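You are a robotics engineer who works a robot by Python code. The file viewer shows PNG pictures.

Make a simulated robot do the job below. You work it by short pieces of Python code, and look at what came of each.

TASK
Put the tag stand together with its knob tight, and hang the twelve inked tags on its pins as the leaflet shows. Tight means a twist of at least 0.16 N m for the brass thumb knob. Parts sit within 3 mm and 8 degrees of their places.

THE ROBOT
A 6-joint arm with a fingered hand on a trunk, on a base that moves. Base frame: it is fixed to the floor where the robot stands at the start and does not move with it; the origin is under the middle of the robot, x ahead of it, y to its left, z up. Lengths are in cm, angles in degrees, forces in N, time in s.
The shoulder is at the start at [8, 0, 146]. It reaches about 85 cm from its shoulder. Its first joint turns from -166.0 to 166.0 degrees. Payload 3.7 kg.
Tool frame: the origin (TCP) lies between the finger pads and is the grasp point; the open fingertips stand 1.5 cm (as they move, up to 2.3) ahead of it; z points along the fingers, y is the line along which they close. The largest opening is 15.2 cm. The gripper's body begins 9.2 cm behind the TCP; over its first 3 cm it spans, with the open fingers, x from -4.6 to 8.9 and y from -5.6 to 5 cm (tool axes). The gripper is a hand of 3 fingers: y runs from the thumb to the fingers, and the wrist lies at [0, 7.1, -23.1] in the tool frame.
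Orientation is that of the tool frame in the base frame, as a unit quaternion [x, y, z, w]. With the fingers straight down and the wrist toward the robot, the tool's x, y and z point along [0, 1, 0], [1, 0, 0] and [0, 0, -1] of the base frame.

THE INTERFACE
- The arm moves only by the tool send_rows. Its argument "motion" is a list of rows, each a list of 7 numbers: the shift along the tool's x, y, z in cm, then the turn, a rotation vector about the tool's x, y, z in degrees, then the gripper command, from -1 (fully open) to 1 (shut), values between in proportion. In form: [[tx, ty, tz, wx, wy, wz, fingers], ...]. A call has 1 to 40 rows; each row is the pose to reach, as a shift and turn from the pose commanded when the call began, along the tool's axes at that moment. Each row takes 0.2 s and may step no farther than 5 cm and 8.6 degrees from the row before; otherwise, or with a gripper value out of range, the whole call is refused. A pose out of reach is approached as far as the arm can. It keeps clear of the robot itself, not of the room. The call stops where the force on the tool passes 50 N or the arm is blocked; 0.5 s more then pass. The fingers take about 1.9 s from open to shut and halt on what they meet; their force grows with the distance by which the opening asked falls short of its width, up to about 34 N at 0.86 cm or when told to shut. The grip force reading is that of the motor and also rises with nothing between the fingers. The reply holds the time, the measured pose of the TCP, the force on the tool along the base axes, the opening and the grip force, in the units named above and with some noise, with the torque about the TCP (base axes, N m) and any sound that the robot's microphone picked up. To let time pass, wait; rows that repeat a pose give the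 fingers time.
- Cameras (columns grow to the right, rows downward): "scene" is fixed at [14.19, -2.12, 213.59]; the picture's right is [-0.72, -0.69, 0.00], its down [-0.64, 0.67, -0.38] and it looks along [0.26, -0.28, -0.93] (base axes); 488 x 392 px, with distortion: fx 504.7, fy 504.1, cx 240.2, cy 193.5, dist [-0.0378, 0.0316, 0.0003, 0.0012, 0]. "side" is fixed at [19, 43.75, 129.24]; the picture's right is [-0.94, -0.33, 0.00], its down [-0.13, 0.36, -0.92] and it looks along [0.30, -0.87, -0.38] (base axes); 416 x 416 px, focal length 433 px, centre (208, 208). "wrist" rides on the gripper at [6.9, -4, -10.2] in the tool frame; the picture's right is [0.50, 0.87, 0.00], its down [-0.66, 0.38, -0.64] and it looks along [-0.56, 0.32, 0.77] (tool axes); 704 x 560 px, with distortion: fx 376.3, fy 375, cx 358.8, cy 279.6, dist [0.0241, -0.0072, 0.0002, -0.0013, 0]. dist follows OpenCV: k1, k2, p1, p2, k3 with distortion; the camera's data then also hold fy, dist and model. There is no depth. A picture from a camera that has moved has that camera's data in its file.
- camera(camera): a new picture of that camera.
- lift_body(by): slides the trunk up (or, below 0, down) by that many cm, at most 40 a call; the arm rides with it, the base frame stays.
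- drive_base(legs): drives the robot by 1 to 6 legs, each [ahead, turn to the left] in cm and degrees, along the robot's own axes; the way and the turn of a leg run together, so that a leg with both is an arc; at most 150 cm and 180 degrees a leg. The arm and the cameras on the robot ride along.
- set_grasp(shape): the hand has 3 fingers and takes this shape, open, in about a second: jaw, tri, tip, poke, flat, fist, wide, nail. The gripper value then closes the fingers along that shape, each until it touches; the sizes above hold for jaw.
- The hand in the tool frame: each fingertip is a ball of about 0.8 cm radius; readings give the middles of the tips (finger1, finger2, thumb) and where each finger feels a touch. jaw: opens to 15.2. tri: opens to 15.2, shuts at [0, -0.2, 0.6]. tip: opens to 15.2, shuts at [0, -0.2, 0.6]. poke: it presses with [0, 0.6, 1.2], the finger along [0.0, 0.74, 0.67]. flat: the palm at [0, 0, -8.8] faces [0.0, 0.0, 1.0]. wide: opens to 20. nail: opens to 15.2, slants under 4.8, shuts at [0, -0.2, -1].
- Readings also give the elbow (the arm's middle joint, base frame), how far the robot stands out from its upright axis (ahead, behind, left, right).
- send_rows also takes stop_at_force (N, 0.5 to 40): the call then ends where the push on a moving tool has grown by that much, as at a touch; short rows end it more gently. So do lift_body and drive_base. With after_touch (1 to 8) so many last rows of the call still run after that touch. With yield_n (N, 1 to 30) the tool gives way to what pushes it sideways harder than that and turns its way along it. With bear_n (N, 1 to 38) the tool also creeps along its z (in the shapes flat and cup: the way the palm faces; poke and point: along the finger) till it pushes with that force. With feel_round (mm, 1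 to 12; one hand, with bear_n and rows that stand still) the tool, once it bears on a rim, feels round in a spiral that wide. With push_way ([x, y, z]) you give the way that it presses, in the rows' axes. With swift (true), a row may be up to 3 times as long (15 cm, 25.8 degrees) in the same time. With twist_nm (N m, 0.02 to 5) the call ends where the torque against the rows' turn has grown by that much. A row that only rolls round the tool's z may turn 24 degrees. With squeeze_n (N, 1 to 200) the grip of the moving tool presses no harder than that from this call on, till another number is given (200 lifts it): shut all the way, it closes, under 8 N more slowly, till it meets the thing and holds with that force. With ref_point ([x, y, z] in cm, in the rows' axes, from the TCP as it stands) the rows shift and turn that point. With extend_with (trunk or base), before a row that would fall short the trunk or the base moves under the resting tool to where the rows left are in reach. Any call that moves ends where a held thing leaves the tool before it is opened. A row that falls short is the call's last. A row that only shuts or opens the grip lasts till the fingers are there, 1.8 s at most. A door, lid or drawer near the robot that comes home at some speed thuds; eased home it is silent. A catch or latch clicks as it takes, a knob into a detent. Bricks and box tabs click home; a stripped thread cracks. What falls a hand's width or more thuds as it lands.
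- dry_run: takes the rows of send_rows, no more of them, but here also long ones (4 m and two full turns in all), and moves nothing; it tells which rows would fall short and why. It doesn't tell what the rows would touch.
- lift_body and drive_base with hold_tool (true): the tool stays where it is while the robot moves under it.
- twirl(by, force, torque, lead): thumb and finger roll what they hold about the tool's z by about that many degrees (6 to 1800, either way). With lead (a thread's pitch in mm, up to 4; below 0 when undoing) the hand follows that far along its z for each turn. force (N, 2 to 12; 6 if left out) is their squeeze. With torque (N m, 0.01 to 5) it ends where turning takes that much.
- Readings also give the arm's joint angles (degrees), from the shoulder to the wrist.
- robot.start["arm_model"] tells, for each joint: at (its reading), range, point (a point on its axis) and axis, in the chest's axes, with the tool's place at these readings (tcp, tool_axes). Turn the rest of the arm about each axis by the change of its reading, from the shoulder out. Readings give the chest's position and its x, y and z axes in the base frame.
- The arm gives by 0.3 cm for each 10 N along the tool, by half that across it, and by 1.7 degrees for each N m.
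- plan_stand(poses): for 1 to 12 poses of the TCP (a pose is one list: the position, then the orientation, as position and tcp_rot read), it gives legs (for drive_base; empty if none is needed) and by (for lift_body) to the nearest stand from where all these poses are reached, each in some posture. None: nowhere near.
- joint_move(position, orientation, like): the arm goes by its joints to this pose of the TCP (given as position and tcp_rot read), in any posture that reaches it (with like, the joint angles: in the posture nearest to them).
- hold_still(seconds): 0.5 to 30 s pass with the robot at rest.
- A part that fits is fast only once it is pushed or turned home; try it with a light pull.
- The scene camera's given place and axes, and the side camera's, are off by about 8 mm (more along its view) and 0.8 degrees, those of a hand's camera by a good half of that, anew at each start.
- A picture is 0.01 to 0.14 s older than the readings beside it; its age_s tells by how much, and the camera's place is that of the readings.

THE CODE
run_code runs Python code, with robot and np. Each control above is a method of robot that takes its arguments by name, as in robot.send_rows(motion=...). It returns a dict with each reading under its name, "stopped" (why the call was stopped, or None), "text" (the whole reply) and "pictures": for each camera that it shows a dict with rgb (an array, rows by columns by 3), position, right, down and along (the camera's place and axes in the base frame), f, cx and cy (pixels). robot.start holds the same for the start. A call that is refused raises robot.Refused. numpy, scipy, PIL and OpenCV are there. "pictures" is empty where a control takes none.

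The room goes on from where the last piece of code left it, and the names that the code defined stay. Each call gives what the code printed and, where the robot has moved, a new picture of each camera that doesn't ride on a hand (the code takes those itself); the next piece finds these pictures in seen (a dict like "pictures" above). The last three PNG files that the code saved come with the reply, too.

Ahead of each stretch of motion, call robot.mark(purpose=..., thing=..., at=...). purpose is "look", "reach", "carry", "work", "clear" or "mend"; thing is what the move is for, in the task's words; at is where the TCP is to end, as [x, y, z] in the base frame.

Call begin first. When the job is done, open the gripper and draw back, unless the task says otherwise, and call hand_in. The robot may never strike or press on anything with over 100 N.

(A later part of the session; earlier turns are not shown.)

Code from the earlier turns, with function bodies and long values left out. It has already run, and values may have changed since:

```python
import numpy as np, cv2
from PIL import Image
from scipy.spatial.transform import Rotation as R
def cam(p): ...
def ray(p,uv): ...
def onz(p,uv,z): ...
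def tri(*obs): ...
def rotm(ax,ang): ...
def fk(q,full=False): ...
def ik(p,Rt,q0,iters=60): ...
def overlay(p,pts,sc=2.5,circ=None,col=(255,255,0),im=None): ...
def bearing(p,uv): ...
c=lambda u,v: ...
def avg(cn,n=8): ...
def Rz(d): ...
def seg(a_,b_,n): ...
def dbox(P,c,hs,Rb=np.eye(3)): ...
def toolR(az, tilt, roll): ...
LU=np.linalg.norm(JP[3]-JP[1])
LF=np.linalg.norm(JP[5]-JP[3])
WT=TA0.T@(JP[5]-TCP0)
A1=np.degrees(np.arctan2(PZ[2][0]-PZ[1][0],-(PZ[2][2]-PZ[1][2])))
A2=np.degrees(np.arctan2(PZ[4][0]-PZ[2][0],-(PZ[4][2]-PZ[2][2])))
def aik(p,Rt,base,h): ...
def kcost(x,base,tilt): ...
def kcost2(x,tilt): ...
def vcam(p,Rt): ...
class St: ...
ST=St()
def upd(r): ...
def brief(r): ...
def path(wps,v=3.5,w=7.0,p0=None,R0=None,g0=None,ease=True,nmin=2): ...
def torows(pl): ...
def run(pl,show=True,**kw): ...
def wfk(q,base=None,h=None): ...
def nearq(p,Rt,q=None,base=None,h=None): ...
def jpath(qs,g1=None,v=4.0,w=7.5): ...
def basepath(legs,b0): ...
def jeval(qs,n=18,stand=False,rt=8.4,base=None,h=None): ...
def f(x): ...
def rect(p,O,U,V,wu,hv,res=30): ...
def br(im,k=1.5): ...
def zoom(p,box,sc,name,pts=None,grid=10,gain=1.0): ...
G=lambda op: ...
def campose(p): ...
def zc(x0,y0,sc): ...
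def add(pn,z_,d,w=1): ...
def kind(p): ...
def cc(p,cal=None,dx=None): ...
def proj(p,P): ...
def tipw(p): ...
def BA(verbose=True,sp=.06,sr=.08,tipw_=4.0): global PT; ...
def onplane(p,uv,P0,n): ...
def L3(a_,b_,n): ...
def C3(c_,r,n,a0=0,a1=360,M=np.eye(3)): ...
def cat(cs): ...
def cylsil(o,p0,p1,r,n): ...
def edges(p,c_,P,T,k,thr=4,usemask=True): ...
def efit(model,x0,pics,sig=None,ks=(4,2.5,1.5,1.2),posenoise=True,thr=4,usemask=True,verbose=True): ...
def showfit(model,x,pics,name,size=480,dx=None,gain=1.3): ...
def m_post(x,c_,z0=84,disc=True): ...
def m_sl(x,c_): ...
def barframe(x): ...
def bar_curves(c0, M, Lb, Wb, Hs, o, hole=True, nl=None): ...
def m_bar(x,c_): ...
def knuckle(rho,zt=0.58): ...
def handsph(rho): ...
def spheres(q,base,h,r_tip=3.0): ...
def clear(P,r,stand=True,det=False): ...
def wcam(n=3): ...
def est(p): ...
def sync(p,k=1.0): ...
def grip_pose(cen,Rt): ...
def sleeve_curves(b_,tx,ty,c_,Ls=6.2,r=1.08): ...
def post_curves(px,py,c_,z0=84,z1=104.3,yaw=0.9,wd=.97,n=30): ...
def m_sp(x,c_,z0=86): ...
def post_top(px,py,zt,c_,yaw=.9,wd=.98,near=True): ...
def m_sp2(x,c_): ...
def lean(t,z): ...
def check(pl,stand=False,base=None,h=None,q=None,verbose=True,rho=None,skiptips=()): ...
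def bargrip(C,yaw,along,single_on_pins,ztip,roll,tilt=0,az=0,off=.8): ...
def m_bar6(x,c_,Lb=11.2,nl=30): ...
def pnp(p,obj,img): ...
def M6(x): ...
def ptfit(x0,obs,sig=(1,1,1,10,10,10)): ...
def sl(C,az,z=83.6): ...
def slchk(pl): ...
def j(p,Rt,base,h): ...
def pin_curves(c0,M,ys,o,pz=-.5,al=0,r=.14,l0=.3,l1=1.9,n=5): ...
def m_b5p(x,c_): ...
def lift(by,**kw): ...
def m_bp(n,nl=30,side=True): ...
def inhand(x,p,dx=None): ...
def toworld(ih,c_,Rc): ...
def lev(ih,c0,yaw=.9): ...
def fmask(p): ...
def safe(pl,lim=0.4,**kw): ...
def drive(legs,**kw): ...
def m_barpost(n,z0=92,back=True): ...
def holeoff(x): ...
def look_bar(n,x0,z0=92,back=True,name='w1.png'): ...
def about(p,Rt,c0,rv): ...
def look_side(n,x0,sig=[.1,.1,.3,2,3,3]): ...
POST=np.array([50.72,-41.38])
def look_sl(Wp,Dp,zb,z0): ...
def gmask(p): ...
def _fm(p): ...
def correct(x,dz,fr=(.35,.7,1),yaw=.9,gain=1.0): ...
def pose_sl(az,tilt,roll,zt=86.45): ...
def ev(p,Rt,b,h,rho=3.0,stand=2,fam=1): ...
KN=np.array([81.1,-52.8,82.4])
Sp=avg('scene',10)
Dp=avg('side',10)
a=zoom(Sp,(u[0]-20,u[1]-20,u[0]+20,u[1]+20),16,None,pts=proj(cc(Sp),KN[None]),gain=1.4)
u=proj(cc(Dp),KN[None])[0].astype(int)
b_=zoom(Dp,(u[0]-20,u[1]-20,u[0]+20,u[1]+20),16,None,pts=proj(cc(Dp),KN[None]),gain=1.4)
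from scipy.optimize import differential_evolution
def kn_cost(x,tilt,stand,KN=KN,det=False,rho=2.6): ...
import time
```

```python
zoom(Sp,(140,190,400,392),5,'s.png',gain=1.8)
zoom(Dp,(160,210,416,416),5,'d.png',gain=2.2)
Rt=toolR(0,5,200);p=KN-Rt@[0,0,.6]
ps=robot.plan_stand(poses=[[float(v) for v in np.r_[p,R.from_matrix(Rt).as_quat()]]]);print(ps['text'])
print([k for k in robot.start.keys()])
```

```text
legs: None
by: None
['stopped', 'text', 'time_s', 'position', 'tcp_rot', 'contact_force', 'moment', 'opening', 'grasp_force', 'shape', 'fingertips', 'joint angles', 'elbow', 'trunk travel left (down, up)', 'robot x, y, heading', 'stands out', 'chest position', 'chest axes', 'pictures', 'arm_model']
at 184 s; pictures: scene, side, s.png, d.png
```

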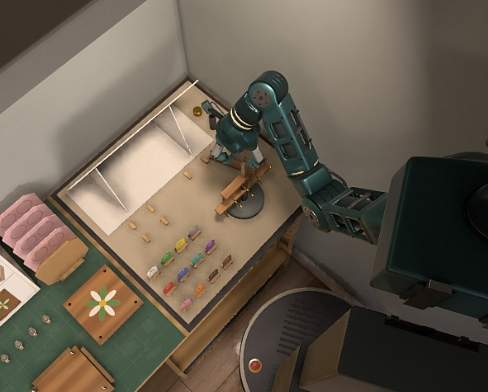

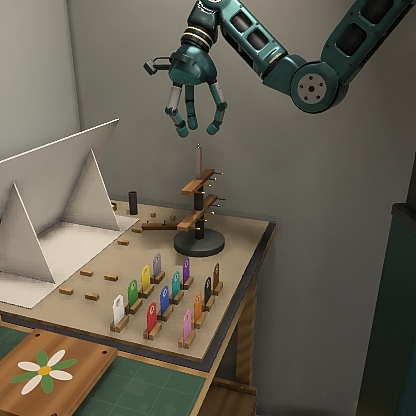

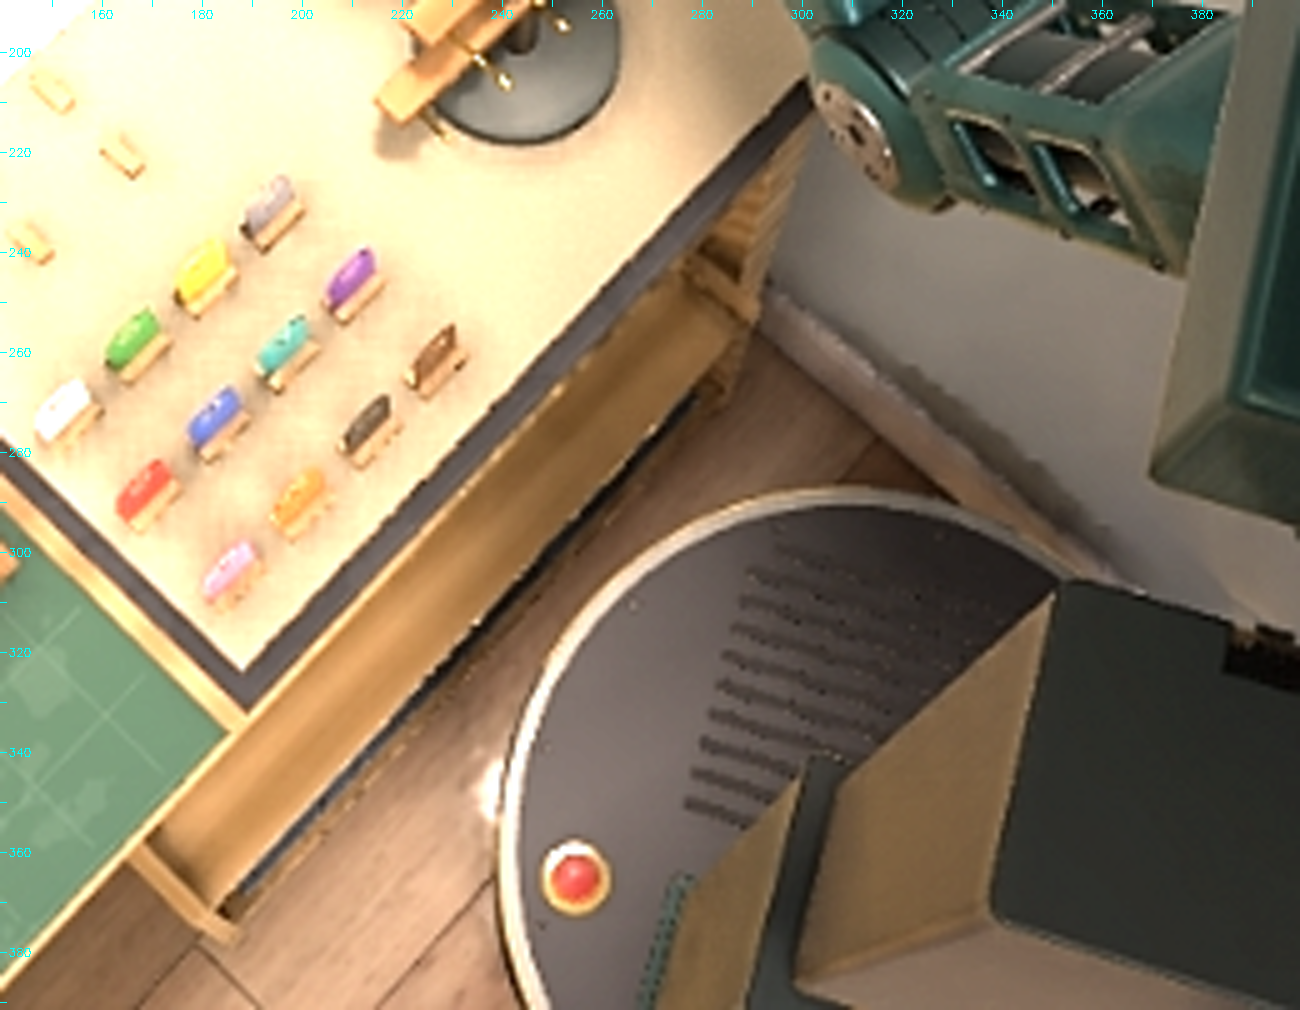

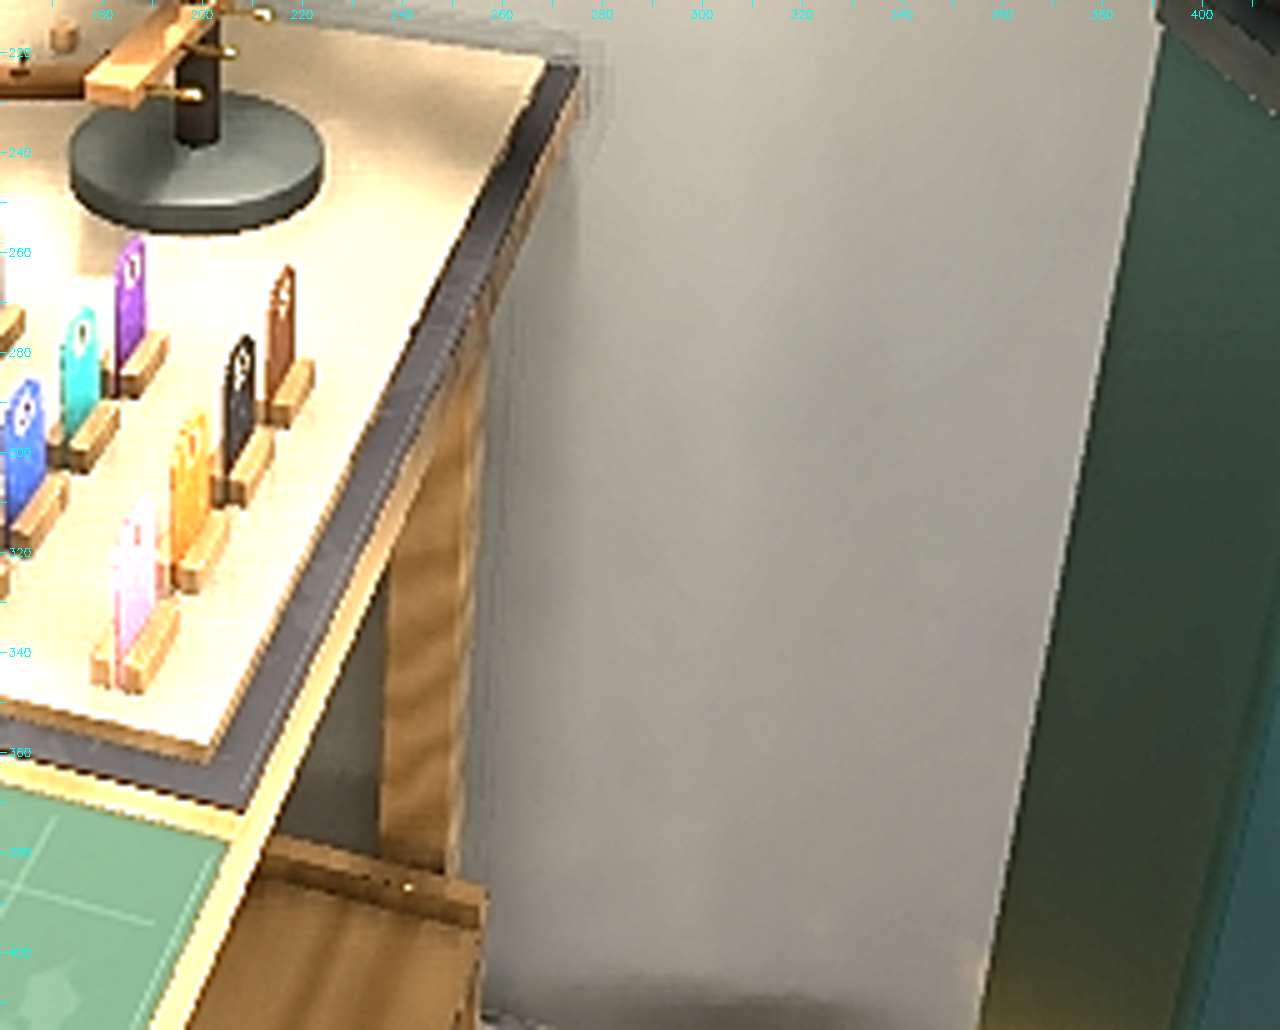

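```python
print(tri((cc(Dp),(256,389)),(cc(Sp),(291.5,254))))
for z in (20,25,30,35,40): print(z,onz(cc(Sp),(291.5,254),z).round(1),onz(cc(Sp),(187,377),z).round(1),onz(cc(Sp),(240,314),z).round(1))
rim=[(300,287),(270,297),(250,321),(240,350),(241,375),(325,289),(345,300)]
for z in (15,20,25,30,35):
    Pq=np.array([onz(cc(Sp),u,z) for u in rim]);print(z,np.linalg.norm(Pq[:,:2]-ST.base[:2],axis=1).round(1))
for tl,ro in ((8,200),(12,200),(16,200),(20,200),(25,200),(30,200)):
    Rt=toolR(0,tl,ro);p=KN-Rt@[0,0,.6]
    ps=robot.plan_stand(poses=[[float(v) for v in np.r_[p,R.from_matrix(Rt).as_quat()]]]);print(tl,ps['text'].replace('\n',' '))
```

```text
(array([ 37.00407139, -53.00447176,  29.47285669]), [0.79, 0.79])
20 [ 37.3 -55.7  20. ] [34.2  5.5 20. ] [ 35.9 -24.4  20. ]
25 [ 36.7 -54.3  25. ] [33.7  5.3 25. ] [ 35.3 -23.8  25. ]
30 [ 36.1 -52.9  30. ] [33.2  5.1 30. ] [ 34.8 -23.2  30. ]
35 [ 35.5 -51.5  35. ] [32.6  5.  35. ] [ 34.2 -22.6  35. ]
40 [ 34.9 -50.2  40. ] [32.1  4.8 40. ] [ 33.6 -22.   40. ]
15 [28.  27.8 26.6 26.4 26.3 28.1 27.4]
20 [26.9 27.1 26.2 26.3 26.4 26.9 26. ]
25 [25.9 26.5 25.9 26.3 26.5 25.7 24.7]
30 [25.  25.8 25.7 26.2 26.5 24.5 23.3]
35 [24.  25.2 25.4 26.2 26.6 23.3 22. ]
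8 legs: None by: None
12 legs: None by: None
16 legs: None by: None
20 legs: None by: None
25 legs: [[0.0, 15.0]] by: -50.0
30 legs: [[0.0, 15.0]] by: -50.0
at 184 s; pictures: scene, side
```

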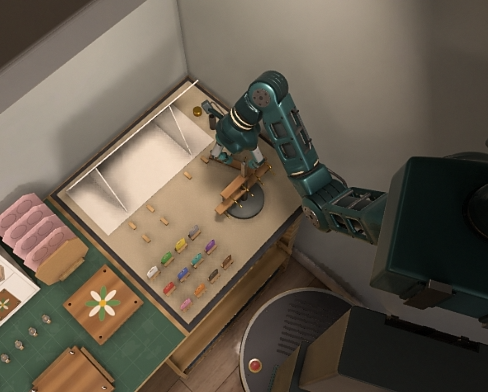

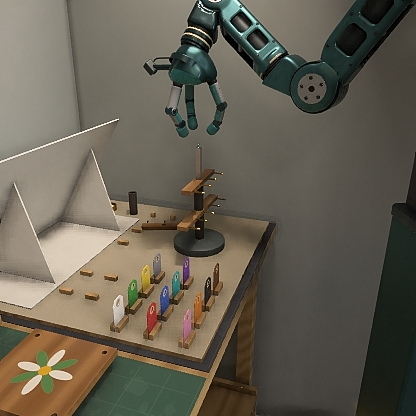

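```python
def overlay(p,box,sc,q=None,gain=1.6):
    q=ST.q if q is None else q
    P,r_=spheres(q,ST.base,ST.h,0.8+ST.r['opening']/2);c_=cc(p);im=zoom(p,box,sc,None,gain=gain)
    u=proj(c_,P);d=(P-c_['position'])@np.array(c_['along'])
    for i,(v,rr,dd) in enumerate(zip(u,r_,d)):
        cv2.circle(im,(int((v[0]-box[0]+.5)*sc),int((v[1]-box[1]+.5)*sc)),int(rr*c_['f']/dd*sc),(255,255,0),1)
    return im
Image.fromarray(overlay(Dp,(140,0,416,150),5)).save('d.png');Image.fromarray(overlay(Sp,(190,55,400,255),6)).save('s.png')
pp,RR,ps,axs=fk(ST.q,True);print(np.array(ps).round(1),A1,A2)
```

```text
[[  8.    0.    9.8]
 [  8.    0.    0. ]
 [ 19.2  14.4 -29.1]
 [ 24.5  21.2 -26.3]
 [ 32.8  31.9 -14.8]
 [ 30.5  35.2 -20.5]] 5.8473420195260974 -7.6272858084136335
at 184 s; pictures: d.png, s.png
```

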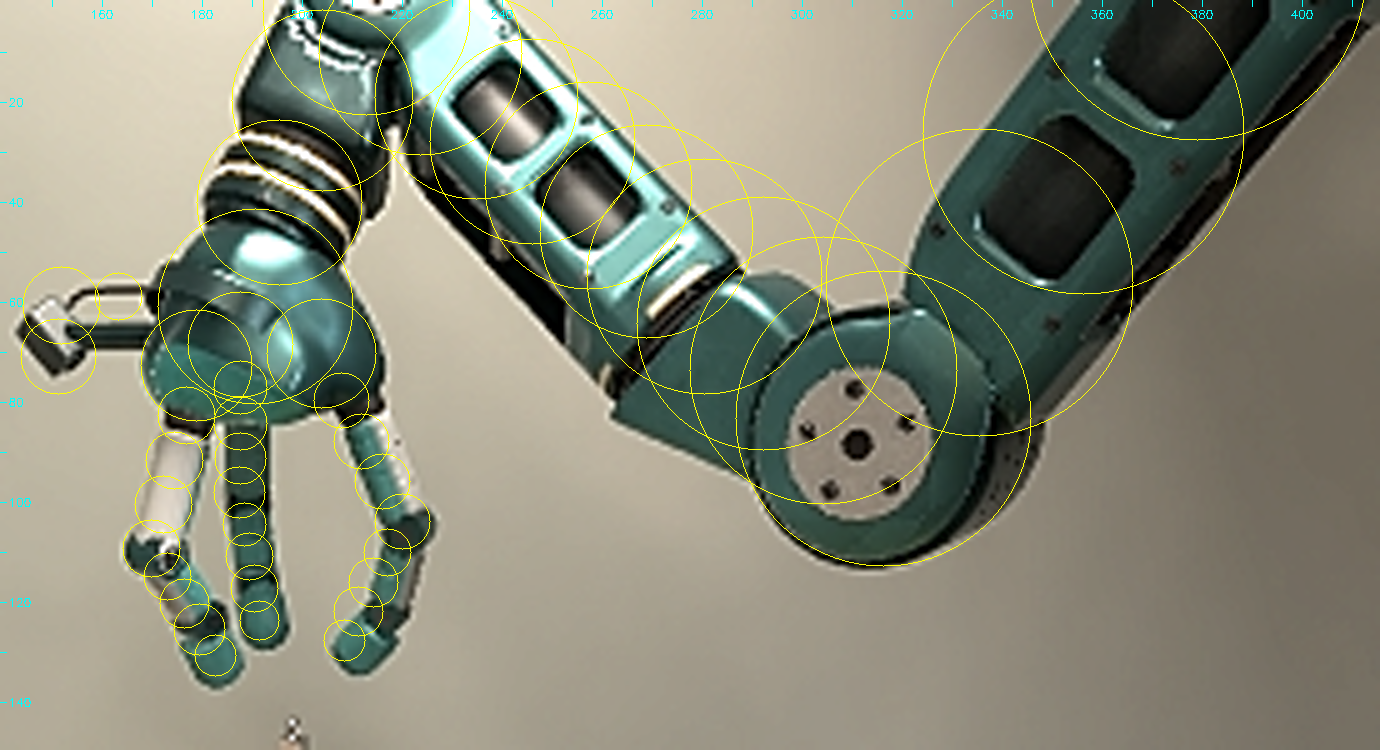

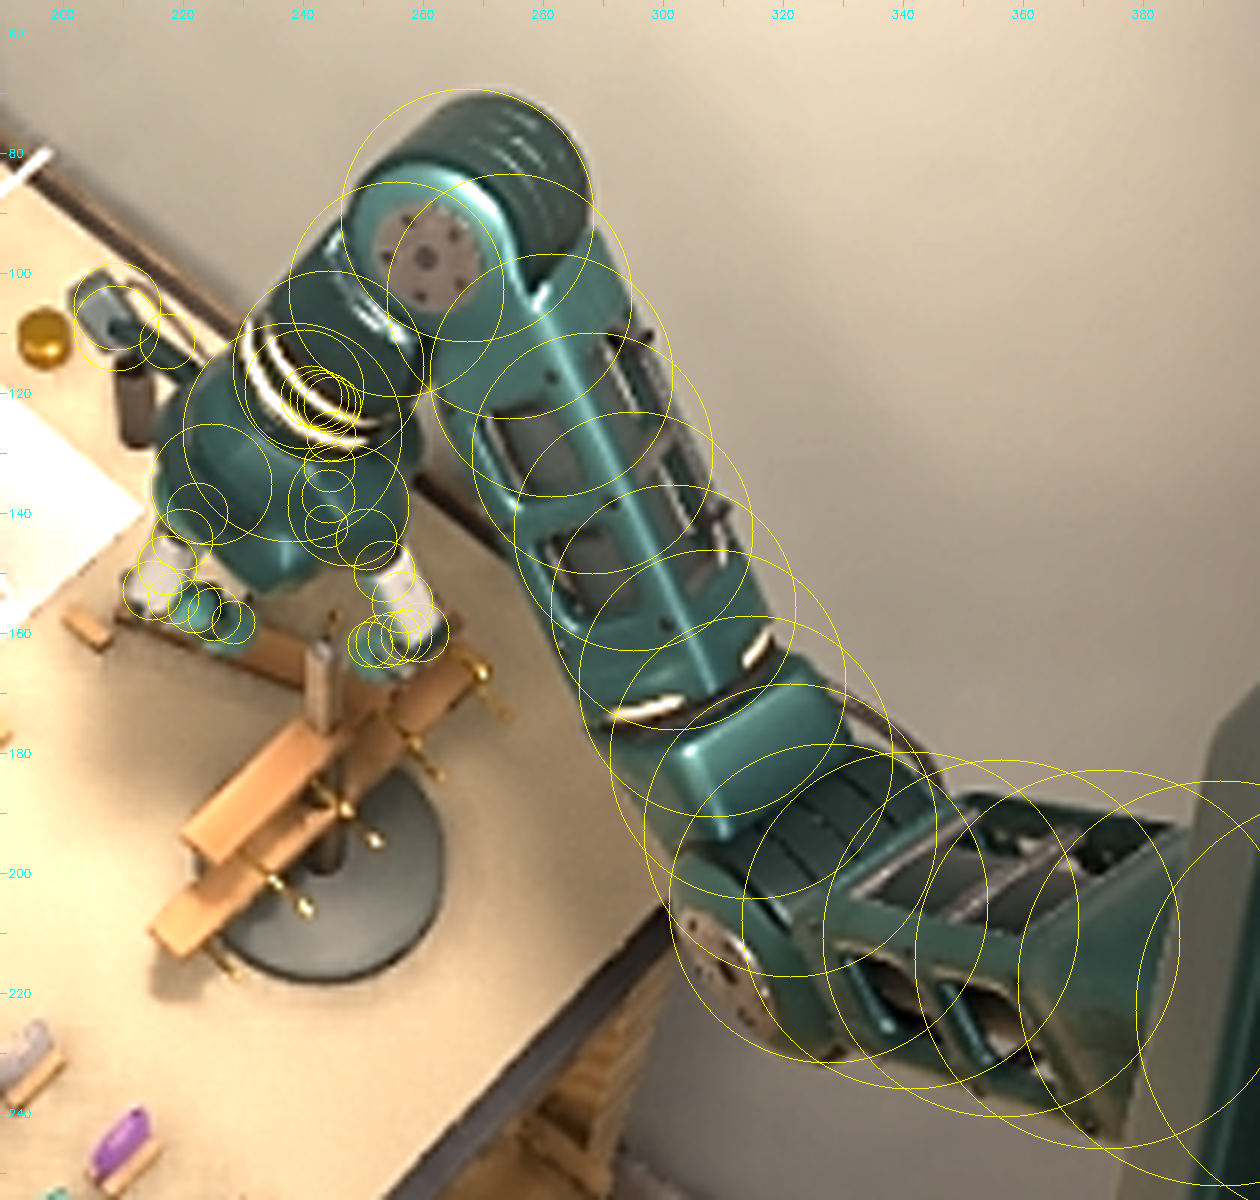

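```python
def armframes(q,base,h):
    pp,RR,ps,axs=fk(q,True);B=Rz(base[2]);o=np.array([base[0],base[1],h]);ps=np.array(ps)@B.T+o;axs=np.array(axs)@B.T
    a=ps[4]-ps[3];a/=np.linalg.norm(a);l=axs[2]*np.sign(np.cross([0,0,1],a)@axs[2]);u=np.cross(a,l)
    l2=axs[4]*np.sign(axs[4]@l);u2=np.cross(a,l2)
    a1=ps[2]-ps[1];a1/=np.linalg.norm(a1);u1=np.cross(a1,l)
    return ps,a,l,u,l2,u2,a1,u1
ps,a,l,u,l2,u2,a1,u1=armframes(ST.q,ST.base,ST.h)
def loc(X): d=X-ps[3];return np.array([d@a,d@l,d@u]).round(1)
z5=zc(140,0,5);z6=zc(190,55,6)
print('elbow centre',[loc(x) for x in (ps[2],)])
X,e=tri((cc(Dp),z5(857,444)),(cc(Sp),z6(728,972)));print('elbow cap',loc(X),e)
X,e=tri((cc(Dp),z5(728,285)),(cc(Sp),z6(688,752)));print('block top corner',loc(X),e)
for w in (3.0,3.5,4.0):
    print(w,[loc(onplane(cc(Dp),z5(*v),ps[3]+l*w,l)) for v in ((612,413),(752,483),(872,570),(752,440))])
def wire(im,c_,box,sc,segs,col=(255,255,0)):
    for A,B in segs:
        uv=proj(c_,np.array([A,B]));uv=(uv-box[:2]+.5)*sc;cv2.line(im,tuple(uv[0].astype(int)),tuple(uv[1].astype(int)),col,1)
def boxsegs(o,a,l,u,a0,a1_,w0,h0,w1,h1):
    C=[[o+a*aa+l*sl*w+u*su*hh for sl,su in ((1,1),(1,-1),(-1,-1),(-1,1))] for aa,w,hh in((a0,w0,h0),(a1_,w1,h1))]
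    return [(C[0][i],C[1][i]) for i in range(4)]+[(C[k][i],C[k][(i+1)%4]) for k in (0,1) for i in range(4)]
segs=boxsegs(ps[3],a,l2,u2,.5,13.5,3.0,3.0,3.0,3.0)+boxsegs(ps[3],a,l,u,-1,-.3,3.1,3.1,3.1,3.1)
for s in (1,-1):
    c=[ps[2]+l*s*4.2+4.2*(a*np.cos(t)+u*np.sin(t)) for t in np.linspace(0,2*np.pi,25)];segs+=list(zip(c[:-1],c[1:]))
im=zoom(Dp,(140,0,416,150),5,None,gain=1.6);wire(im,cc(Dp),np.array([140,0]),5,segs);Image.fromarray(im).save('d.png')
im=zoom(Sp,(190,55,400,255),6,None,gain=1.6);wire(im,cc(Sp),np.array([190,55]),6,segs);Image.fromarray(im).save('s.png')
```

```text
elbow centre [array([-8.4,  0. ,  3.5])]
elbow cap [-8.8  4.2  3.3] [0.24, 0.24]
block top corner [-1.   2.1  3.3] [0.15, 0.15]
3.0 [array([-1.1,  3. , -2.8]), array([-6.9,  3. , -0.7]), array([-12.4,   3. ,   0.3]), array([-5.8,  3. ,  0.4])]
3.5 [array([-1.2,  3.5, -2.6]), array([-7. ,  3.5, -0.5]), array([-12.5,   3.5,   0.5]), array([-5.9,  3.5,  0.6])]
4.0 [array([-1.4,  4. , -2.4]), array([-7.1,  4. , -0.3]), array([-12.5,   4. ,   0.7]), array([-6. ,  4. ,  0.8])]
at 184 s; pictures: d.png, s.png
```

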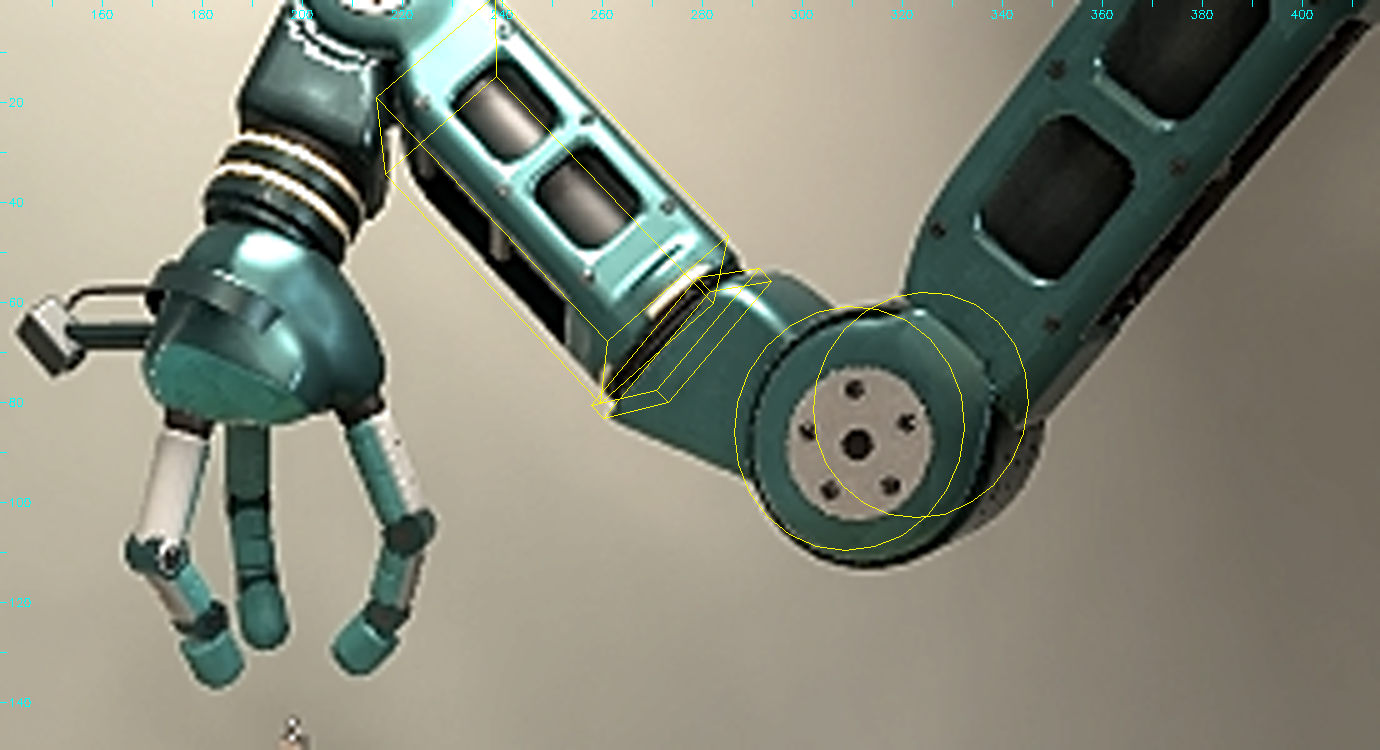

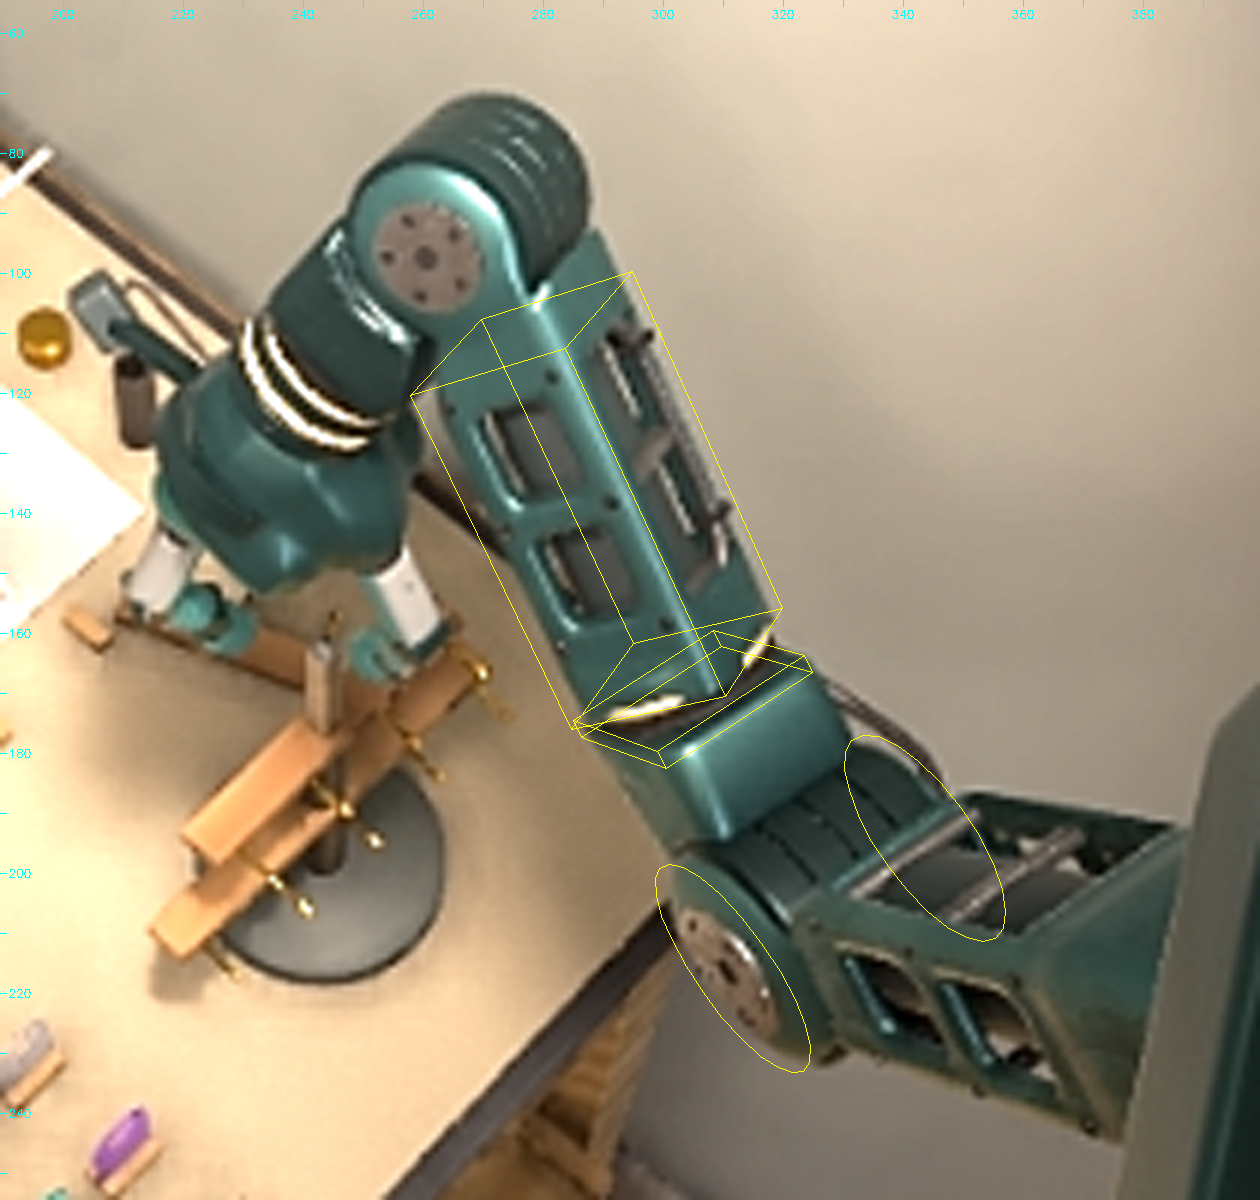

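```python
def standpts(n,sl3=True):
    P=[[*POST,z] for z in (105.0,104.0)];r_=[.35,.7]
    for z in np.arange(90,103.7,1.5): P.append([*POST,z]);r_.append(1.1 if (sl3 or z<97) else .7)
    if sl3:
        for t in np.linspace(0,2*np.pi,8,endpoint=False): P.append([POST[0]+1.1*np.cos(t),POST[1]+1.1*np.sin(t),103.6]);r_.append(0)
    for zt,l_,npin in ((90.0,10,5),(97.33,7.8,4),(104.65,5.6,3))[:n]:
        for y in np.linspace(-l_,l_,9):
            for dx in (-1.1,1.1):
                for dz in (0,-1): P.append([POST[0]+dx,POST[1]+y,zt+dz]);r_.append(0)
        for y in (np.arange(npin)-(npin-1)/2)*4.4: P.append([POST[0]-3.6,POST[1]+y,zt-.5]);r_.append(.25)
    return np.array(P),np.array(r_)
SPTS={n:standpts(n) for n in (1,2,3)};SPTS[-2]=standpts(2,False)
def sdbox(d,hs):
    e=np.abs(d)-hs;return np.linalg.norm(np.maximum(e,0),axis=1)+np.minimum(e.max(1),0)
def armclear(q,base,h,n,det=False):
    P,r_=SPTS[n];ps,a,l,u,l2,u2,a1,u1=armframes(q,base,h);D=P-ps[3]
    f=sdbox(np.c_[D@a-9.5,D@l2,D@u2],np.array([10,2.95,2.95])-.5)-.5
    A,Lq,U=D@a,D@l,D@u
    n_=np.array([-2.2,-6.0])/np.hypot(2.2,6)   # slanted underside
    e=np.c_[np.abs(A+4.5)-4.2,np.abs(Lq)-3.0,np.maximum(U-3.4,(A+.9)*n_[0]+(U+3.0)*n_[1])]
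    blk=np.linalg.norm(np.maximum(e,0),axis=1)+np.minimum(e.max(1),0)
    e=np.c_[np.hypot(A+8.6,U-3.3)-4.3,np.abs(Lq)-4.2];el=np.linalg.norm(np.maximum(e,0),axis=1)+np.minimum(e.max(1),0)
    D1=P-ps[2];ua=sdbox(np.c_[D1@a1+17,D1@l,D1@u1],np.array([17,4.2,4.8]))
    o={'fore':(f-r_).min(),'block':(blk-r_).min(),'elbow':(el-r_).min(),'upper':(ua-r_).min()}
    return {k:round(float(v),1) for k,v in o.items()} if det else min(o.values())
def full(q,b,h,rho,n):
    P,r_=spheres(q,b,h,rho);dd=clear(P,r_,stand=0,det=True);r2=r_.copy();r2[:15]=-50
    d2=clear(P,r2,stand=abs(n),det=True);dd['post']=d2['post'];dd['bars']=d2['bars']
    o={k:v[0] for k,v in dd.items()};o.update(armclear(q,b,h,n,True));return o,{k:v[1] for k,v in dd.items()}
def kn_cost(x,tilt,stand,KN=KN,det=False,rho=2.6):
    bx,by,hd,h,az,roll=x;Rt=toolR(az,tilt,roll);p=KN-Rt@[0,0,.6];b=(bx,by,hd)
    B=Rz(hd);wv=B.T@(p+Rt@WT-[bx,by,h])-[8,0,0];d=np.linalg.norm(wv)
    if d>LU+LF-.35: return (20+d-LU-LF,None) if det else 20+d-LU-LF
    best=15;o=None
    for q in aik(p,Rt,b,h):
        if q[5]>0 : continue
        dd,ii=full(q,b,h,rho,stand)
        c=-min(v for k,v in dd.items() if k!='table')
        if c<best: best=c;o=(q.round(0).tolist(),{k:(v,ii.get(k)) for k,v in dd.items() if v<3},round(float(d),1))
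    return (best,o) if det else best
for stand in (2,3):
  for tilt in (10,14,18,24,32,40,50):
    r_=differential_evolution(kn_cost,[(5,7.3),(-32.5,-20),(-60,10),(100,135),(-60,90),(120,300)],args=(tilt,stand),maxiter=45,popsize=10,seed=1,polish=False,tol=0)
    print(stand,tilt,r_.x.round(1),kn_cost(r_.x,tilt,stand,det=True))
```

```text
2 10 [  7.  -32.4 -17.3 110.2  21.4 197.4] (-0.7, ([4.0, 73.0, 0.0, 27.0, 33.0, -62.0, 136.0], {'wall': (0.7, 19), 'easel': (0.7, 16), 'table': (0.3, 30), 'fore': (2.8, None), 'block': (1.4, None), 'elbow': (1.5, None), 'upper': (1.8, None)}, 60.3))
2 14 [  6.1 -31.  -13.4 111.9  12.  196.5] (-0.8, ([9.0, 70.0, 0.0, 28.0, 37.0, -57.0, 132.0], {'wall': (0.8, 19), 'easel': (0.8, 44), 'table': (0.2, 39), 'fore': (0.8, None), 'block': (0.8, None), 'elbow': (1.1, None)}, 60.2))
2 18 [  6.8 -30.2 -48.8 117.5   5.8 195.3] (-0.9, ([-30.0, 64.0, 0.0, 27.0, 40.0, -45.0, 128.0], {'wall': (0.9, 19), 'easel': (0.9, 44), 'table': (0.0, 39), 'fore': (1.5, None), 'block': (1.7, None)}, 60.3))
2 24 [  5.9 -31.7 -22.6 124.8  -3.8 189.5] (-1.1, ([-3.0, 53.0, 0.0, 32.0, 46.0, -32.0, 121.0], {'wall': (1.1, 19), 'easel': (1.1, 44), 'table': (-0.2, 39), 'fore': (1.2, None), 'block': (2.0, None)}, 59.9))
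2 32 [  6.8 -28.  -25.3 123.9 -15.6 226. ] (-1.3, ([-1.0, 55.0, 0.0, 27.0, 58.0, -51.0, 73.0], {'easel': (1.3, 44), 'table': (-0.9, 39), 'fore': (1.4, None), 'block': (2.1, None)}, 60.3))
2 40 [  7.2 -31.9 -36.4 119.2 -12.9 295.3] (-1.9, ([-17.0, 61.0, 0.0, 31.0, 32.0, -84.0, 34.0], {'wall': (2.2, 15), 'easel': (1.9, 19), 'table': (-0.5, 48), 'fore': (1.9, None), 'block': (1.9, None), 'elbow': (2.6, None)}, 60.0))
2 50 [  7.  -32.  -31.8 127.1 -12.8 292.8] (-2.4, ([-12.0, 53.0, 0.0, 27.0, 38.0, -65.0, 20.0], {'wall': (2.8, 15), 'easel': (2.5, 26), 'table': (-0.6, 48), 'fore': (2.4, None)}, 60.3))
3 10 [  7.2 -30.9 -35.2 111.3   2.2 180.1] (0.5, ([-18.0, 67.0, 0.0, 38.0, 16.0, -58.0, 160.0], {'wall': (-0.2, 19), 'easel': (-0.0, 16), 'table': (0.3, 30), 'fore': (1.3, None), 'block': (-0.5, None), 'elbow': (-0.4, None), 'upper': (-0.2, None)}, 59.3))
3 14 [  6.7 -29.4 -37.8 113.6  -3.8 187.3] (0.1, ([-19.0, 65.0, 0.0, 36.0, 24.0, -52.0, 146.0], {'wall': (0.7, 19), 'easel': (0.3, 16), 'table': (0.1, 39), 'fore': (-0.1, None), 'block': (-0.1, None), 'elbow': (-0.1, None), 'upper': (1.1, None)}, 59.5))
3 18 [  6.8 -32.1 -59.4 113.7  -0.9 201.2] (-0.1, ([-43.0, 65.0, 0.0, 33.0, 35.0, -51.0, 130.0], {'wall': (2.0, 19), 'easel': (0.1, 44), 'table': (-0.1, 39), 'fore': (0.5, None), 'block': (0.1, None), 'elbow': (0.1, None)}, 59.9))
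3 24 [  6.1 -30.5 -46.7 118.5  11.8 198.6] (-0.6, ([-26.0, 61.0, 0.0, 28.0, 52.0, -44.0, 116.0], {'wall': (0.6, 19), 'easel': (0.9, 44), 'table': (-0.1, 39), 'fore': (0.8, None), 'block': (0.6, None), 'elbow': (0.6, None)}, 60.3))
3 32 [  5.4 -23.2 -23.  106.3 -50.  128. ] (-0.1, ([-11.0, 63.0, 0.0, 45.0, -49.0, -53.0, -130.0], {'easel': (0.5, 40), 'table': (-0.2, 30), 'fore': (0.1, None), 'block': (0.1, None), 'elbow': (0.3, None), 'upper': (1.8, None)}, 58.4))
3 40 [  5.8 -32.3 -59.5 115.8   4.5 206.4] (-0.6, ([-40.0, 48.0, 0.0, 50.0, 62.0, -43.0, 103.0], {'wall': (0.9, 15), 'easel': (1.2, 44), 'table': (-0.8, 39), 'fore': (0.6, None), 'block': (1.6, None)}, 57.7))
3 50 [  7.2 -32.2 -59.4 124.8 -11.2 270.5] (-1.4, ([-41.0, 53.0, 0.0, 27.0, 54.0, -59.0, 32.0], {'wall': (1.6, 15), 'easel': (1.6, 19), 'table': (-1.0, 39), 'fore': (1.4, None), 'block': (1.4, None)}, 60.3))
at 184 s; pictures: none, as the robot has not moved
```

```python
def pinchpose(C,az,tilt,idle='f1',up=True,rho=2.4,dr=0):
    # midpoint of the two pinching tips at C; the idle finger is on the far (upper) side if up
    off={'f1':60,'f2':-60,'th':180}[idle];roll=az+(0 if up else 180)-off+dr;Rt=toolR(az,tilt,roll)
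    an=np.radians({'f1':30,'f2':150,'th':270}[idle]+180)
    return np.array(C)-Rt@[rho/2*np.cos(an),rho/2*np.sin(an),.6],Rt
def kn2(x,tilt,stand,idle,det=False):
    bx,by,hd,h,az,dr=x;p,Rt=pinchpose([81.1,-52.8,82.2],az,tilt,idle,dr=dr);b=(bx,by,hd)
    B=Rz(hd);wv=B.T@(p+Rt@WT-[bx,by,h])-[8,0,0];d=np.linalg.norm(wv)
    if d>LU+LF-.5: return (20+d-LU-LF,None) if det else 20+d-LU-LF
    best=15;o=None
    for q in aik(p,Rt,b,h):
        if q[5]>0 : continue
        dd,ii=full(q,b,h,3.0,stand)
        c=-min(v for k,v in dd.items() if k!='table')
        if c<best: best=c;o=(q.round(0).tolist(),{k:(v,ii.get(k)) for k,v in dd.items() if v<3.5},round(float(d),1))
    return (best,o) if det else best
for stand in (3,2):
 for idle in ('f1','th'):
  for tilt in (40,50,58,66):
    r_=differential_evolution(kn2,[(5,7),(-32,-20),(-64,10),(100,140),(-40,40),(-4,4)],args=(tilt,stand,idle),maxiter=40,popsize=10,seed=1,polish=False,tol=0)
    print(stand,idle,tilt,r_.x.round(1),kn2(r_.x,tilt,stand,idle,det=True))
```

```text
3 f1 40 [  6.4 -31.2 -44.  111.8 -15.7   0.4] (0.4, ([-26.0, 67.0, 0.0, 33.0, 35.0, -86.0, 47.0], {'wall': (2.2, 15), 'easel': (-0.4, 19), 'table': (0.1, 48), 'fore': (0.2, None), 'block': (-0.4, None), 'elbow': (-0.4, None), 'upper': (2.1, None)}, 59.8))
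3 f1 50 [  6.8 -31.7 -60.6 119.4  -9.2  -1.8] (-1.2, ([-42.0, 59.0, 0.0, 29.0, 41.0, -72.0, 30.0], {'wall': (1.2, 15), 'easel': (2.3, 19), 'table': (0.0, 39), 'fore': (1.5, None), 'block': (1.2, None), 'elbow': (1.4, None)}, 60.2))
3 f1 58 [  5.2 -32.  -62.7 110.6  -7.1  -3.8] (-0.7, ([-44.0, 57.0, 0.0, 48.0, 43.0, -79.0, 35.0], {'wall': (0.9, 15), 'easel': (3.3, 26), 'table': (-0.1, 39), 'fore': (0.7, None), 'block': (0.7, None)}, 58.0))
3 f1 66 [  5.8 -31.9 -61.2 115.6  -5.4   1.6] (-1.0, ([-42.0, 49.0, 0.0, 50.0, 45.0, -72.0, 20.0], {'wall': (1.0, 15), 'easel': (3.3, 29), 'table': (-0.0, 47), 'fore': (1.0, None), 'block': (1.7, None)}, 57.7))
3 th 40 [  6.7 -31.6 -28.1 117.    7.1   3.8] (-0.0, ([-5.0, 43.0, 0.0, 60.0, 56.0, -39.0, 122.0], {'wall': (0.0, 19), 'easel': (1.4, 44), 'table': (0.0, 39), 'fore': (0.0, None), 'block': (0.2, None)}, 55.8))
3 th 50 [  6.9 -31.6  -6.7 100.2 -38.1  -2.1] (-1.3, ([1.0, 46.0, 0.0, 83.0, -45.0, -49.0, -145.0], {'easel': (2.7, 43), 'table': (-7.4, 6), 'fore': (1.3, None)}, 50.1))
3 th 58 [  7.  -30.   -2.3 100.  -39.8  -3.8] (-2.6, ([6.0, 43.0, 0.0, 83.0, -56.0, -41.0, -134.0], {'easel': (3.0, 44), 'table': (-9.1, 6), 'tags': (3.1, 5), 'fore': (2.6, None)}, 50.2))
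3 th 66 [  6.8 -30.1   7.8 100.6 -32.   -3.5] (-3.3, ([21.0, 37.0, 0.0, 85.0, -55.0, -25.0, -131.0], {'easel': (3.3, 44), 'table': (-8.8, 7), 'fore': (3.4, None)}, 49.5))
2 f1 40 [  6.8 -31.8 -27.4 114.3  -8.5   3.9] (-0.8, ([-6.0, 67.0, 0.0, 30.0, 35.0, -90.0, 34.0], {'wall': (0.9, 15), 'easel': (0.8, 19), 'table': (0.0, 48), 'fore': (1.7, None), 'block': (1.3, None), 'elbow': (2.5, None)}, 60.1))
2 f1 50 [  6.8 -31.8 -18.1 125.9 -13.5   3.2] (-2.1, ([4.0, 53.0, 0.0, 29.0, 39.0, -68.0, 23.0], {'wall': (2.8, 15), 'easel': (2.2, 26), 'table': (-0.0, 48), 'fore': (2.1, None), 'block': (2.8, None)}, 60.2))
2 f1 58 [  5.2 -32.  -62.7 110.6  -7.1  -3.8] (-0.7, ([-44.0, 57.0, 0.0, 48.0, 43.0, -79.0, 35.0], {'wall': (0.9, 15), 'easel': (3.3, 26), 'table': (-0.1, 39), 'fore': (0.7, None), 'block': (0.7, None)}, 58.0))
2 f1 66 [  5.8 -31.9 -61.2 115.6  -5.4   1.6] (-1.0, ([-42.0, 49.0, 0.0, 50.0, 45.0, -72.0, 20.0], {'wall': (1.0, 15), 'easel': (3.3, 29), 'table': (-0.0, 47), 'fore': (1.0, None), 'block': (1.7, None)}, 57.7))
2 th 40 [  6.7 -31.6 -28.1 117.    7.1   3.8] (-0.0, ([-5.0, 43.0, 0.0, 60.0, 56.0, -39.0, 122.0], {'wall': (0.0, 19), 'easel': (1.4, 44), 'table': (0.0, 39), 'fore': (0.0, None), 'block': (0.2, None)}, 55.8))
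2 th 50 [  6.9 -31.6  -6.7 100.2 -38.1  -2.1] (-1.3, ([1.0, 46.0, 0.0, 83.0, -45.0, -49.0, -145.0], {'easel': (2.7, 43), 'table': (-7.4, 6), 'fore': (1.3, None)}, 50.1))
2 th 58 [  7.  -30.   -2.3 100.  -39.8  -3.8] (-2.6, ([6.0, 43.0, 0.0, 83.0, -56.0, -41.0, -134.0], {'easel': (3.0, 44), 'table': (-9.1, 6), 'tags': (3.1, 5), 'fore': (2.6, None)}, 50.2))
2 th 66 [  6.8 -30.1   7.8 100.6 -32.   -3.5] (-3.3, ([21.0, 37.0, 0.0, 85.0, -55.0, -25.0, -131.0], {'easel': (3.3, 44), 'table': (-8.8, 7), 'fore': (3.4, None)}, 49.5))
at 184 s; pictures: none, as the robot has not moved
```

```python
zoom(Dp,(0,110,180,310),6,'d.png',gain=1.3);zoom(Sp,(55,65,235,245),6,'s.png',gain=1.0)
for y,vs in ((-40.6,[(90,150),(116,228)]),(-15.8,[(15,183),(48,280)])):
    print([onplane(cc(Dp),v,np.array([0,y,0]),np.array([0,1.,0])).round(1) for v in vs])
```

```text
[array([ 77.5, -40.6, 101.8]), array([ 72.4, -40.6,  82.3])]
[array([ 77.1, -15.8, 101.9]), array([ 73.3, -15.8,  81.8])]
at 184 s; pictures: d.png, s.png
```

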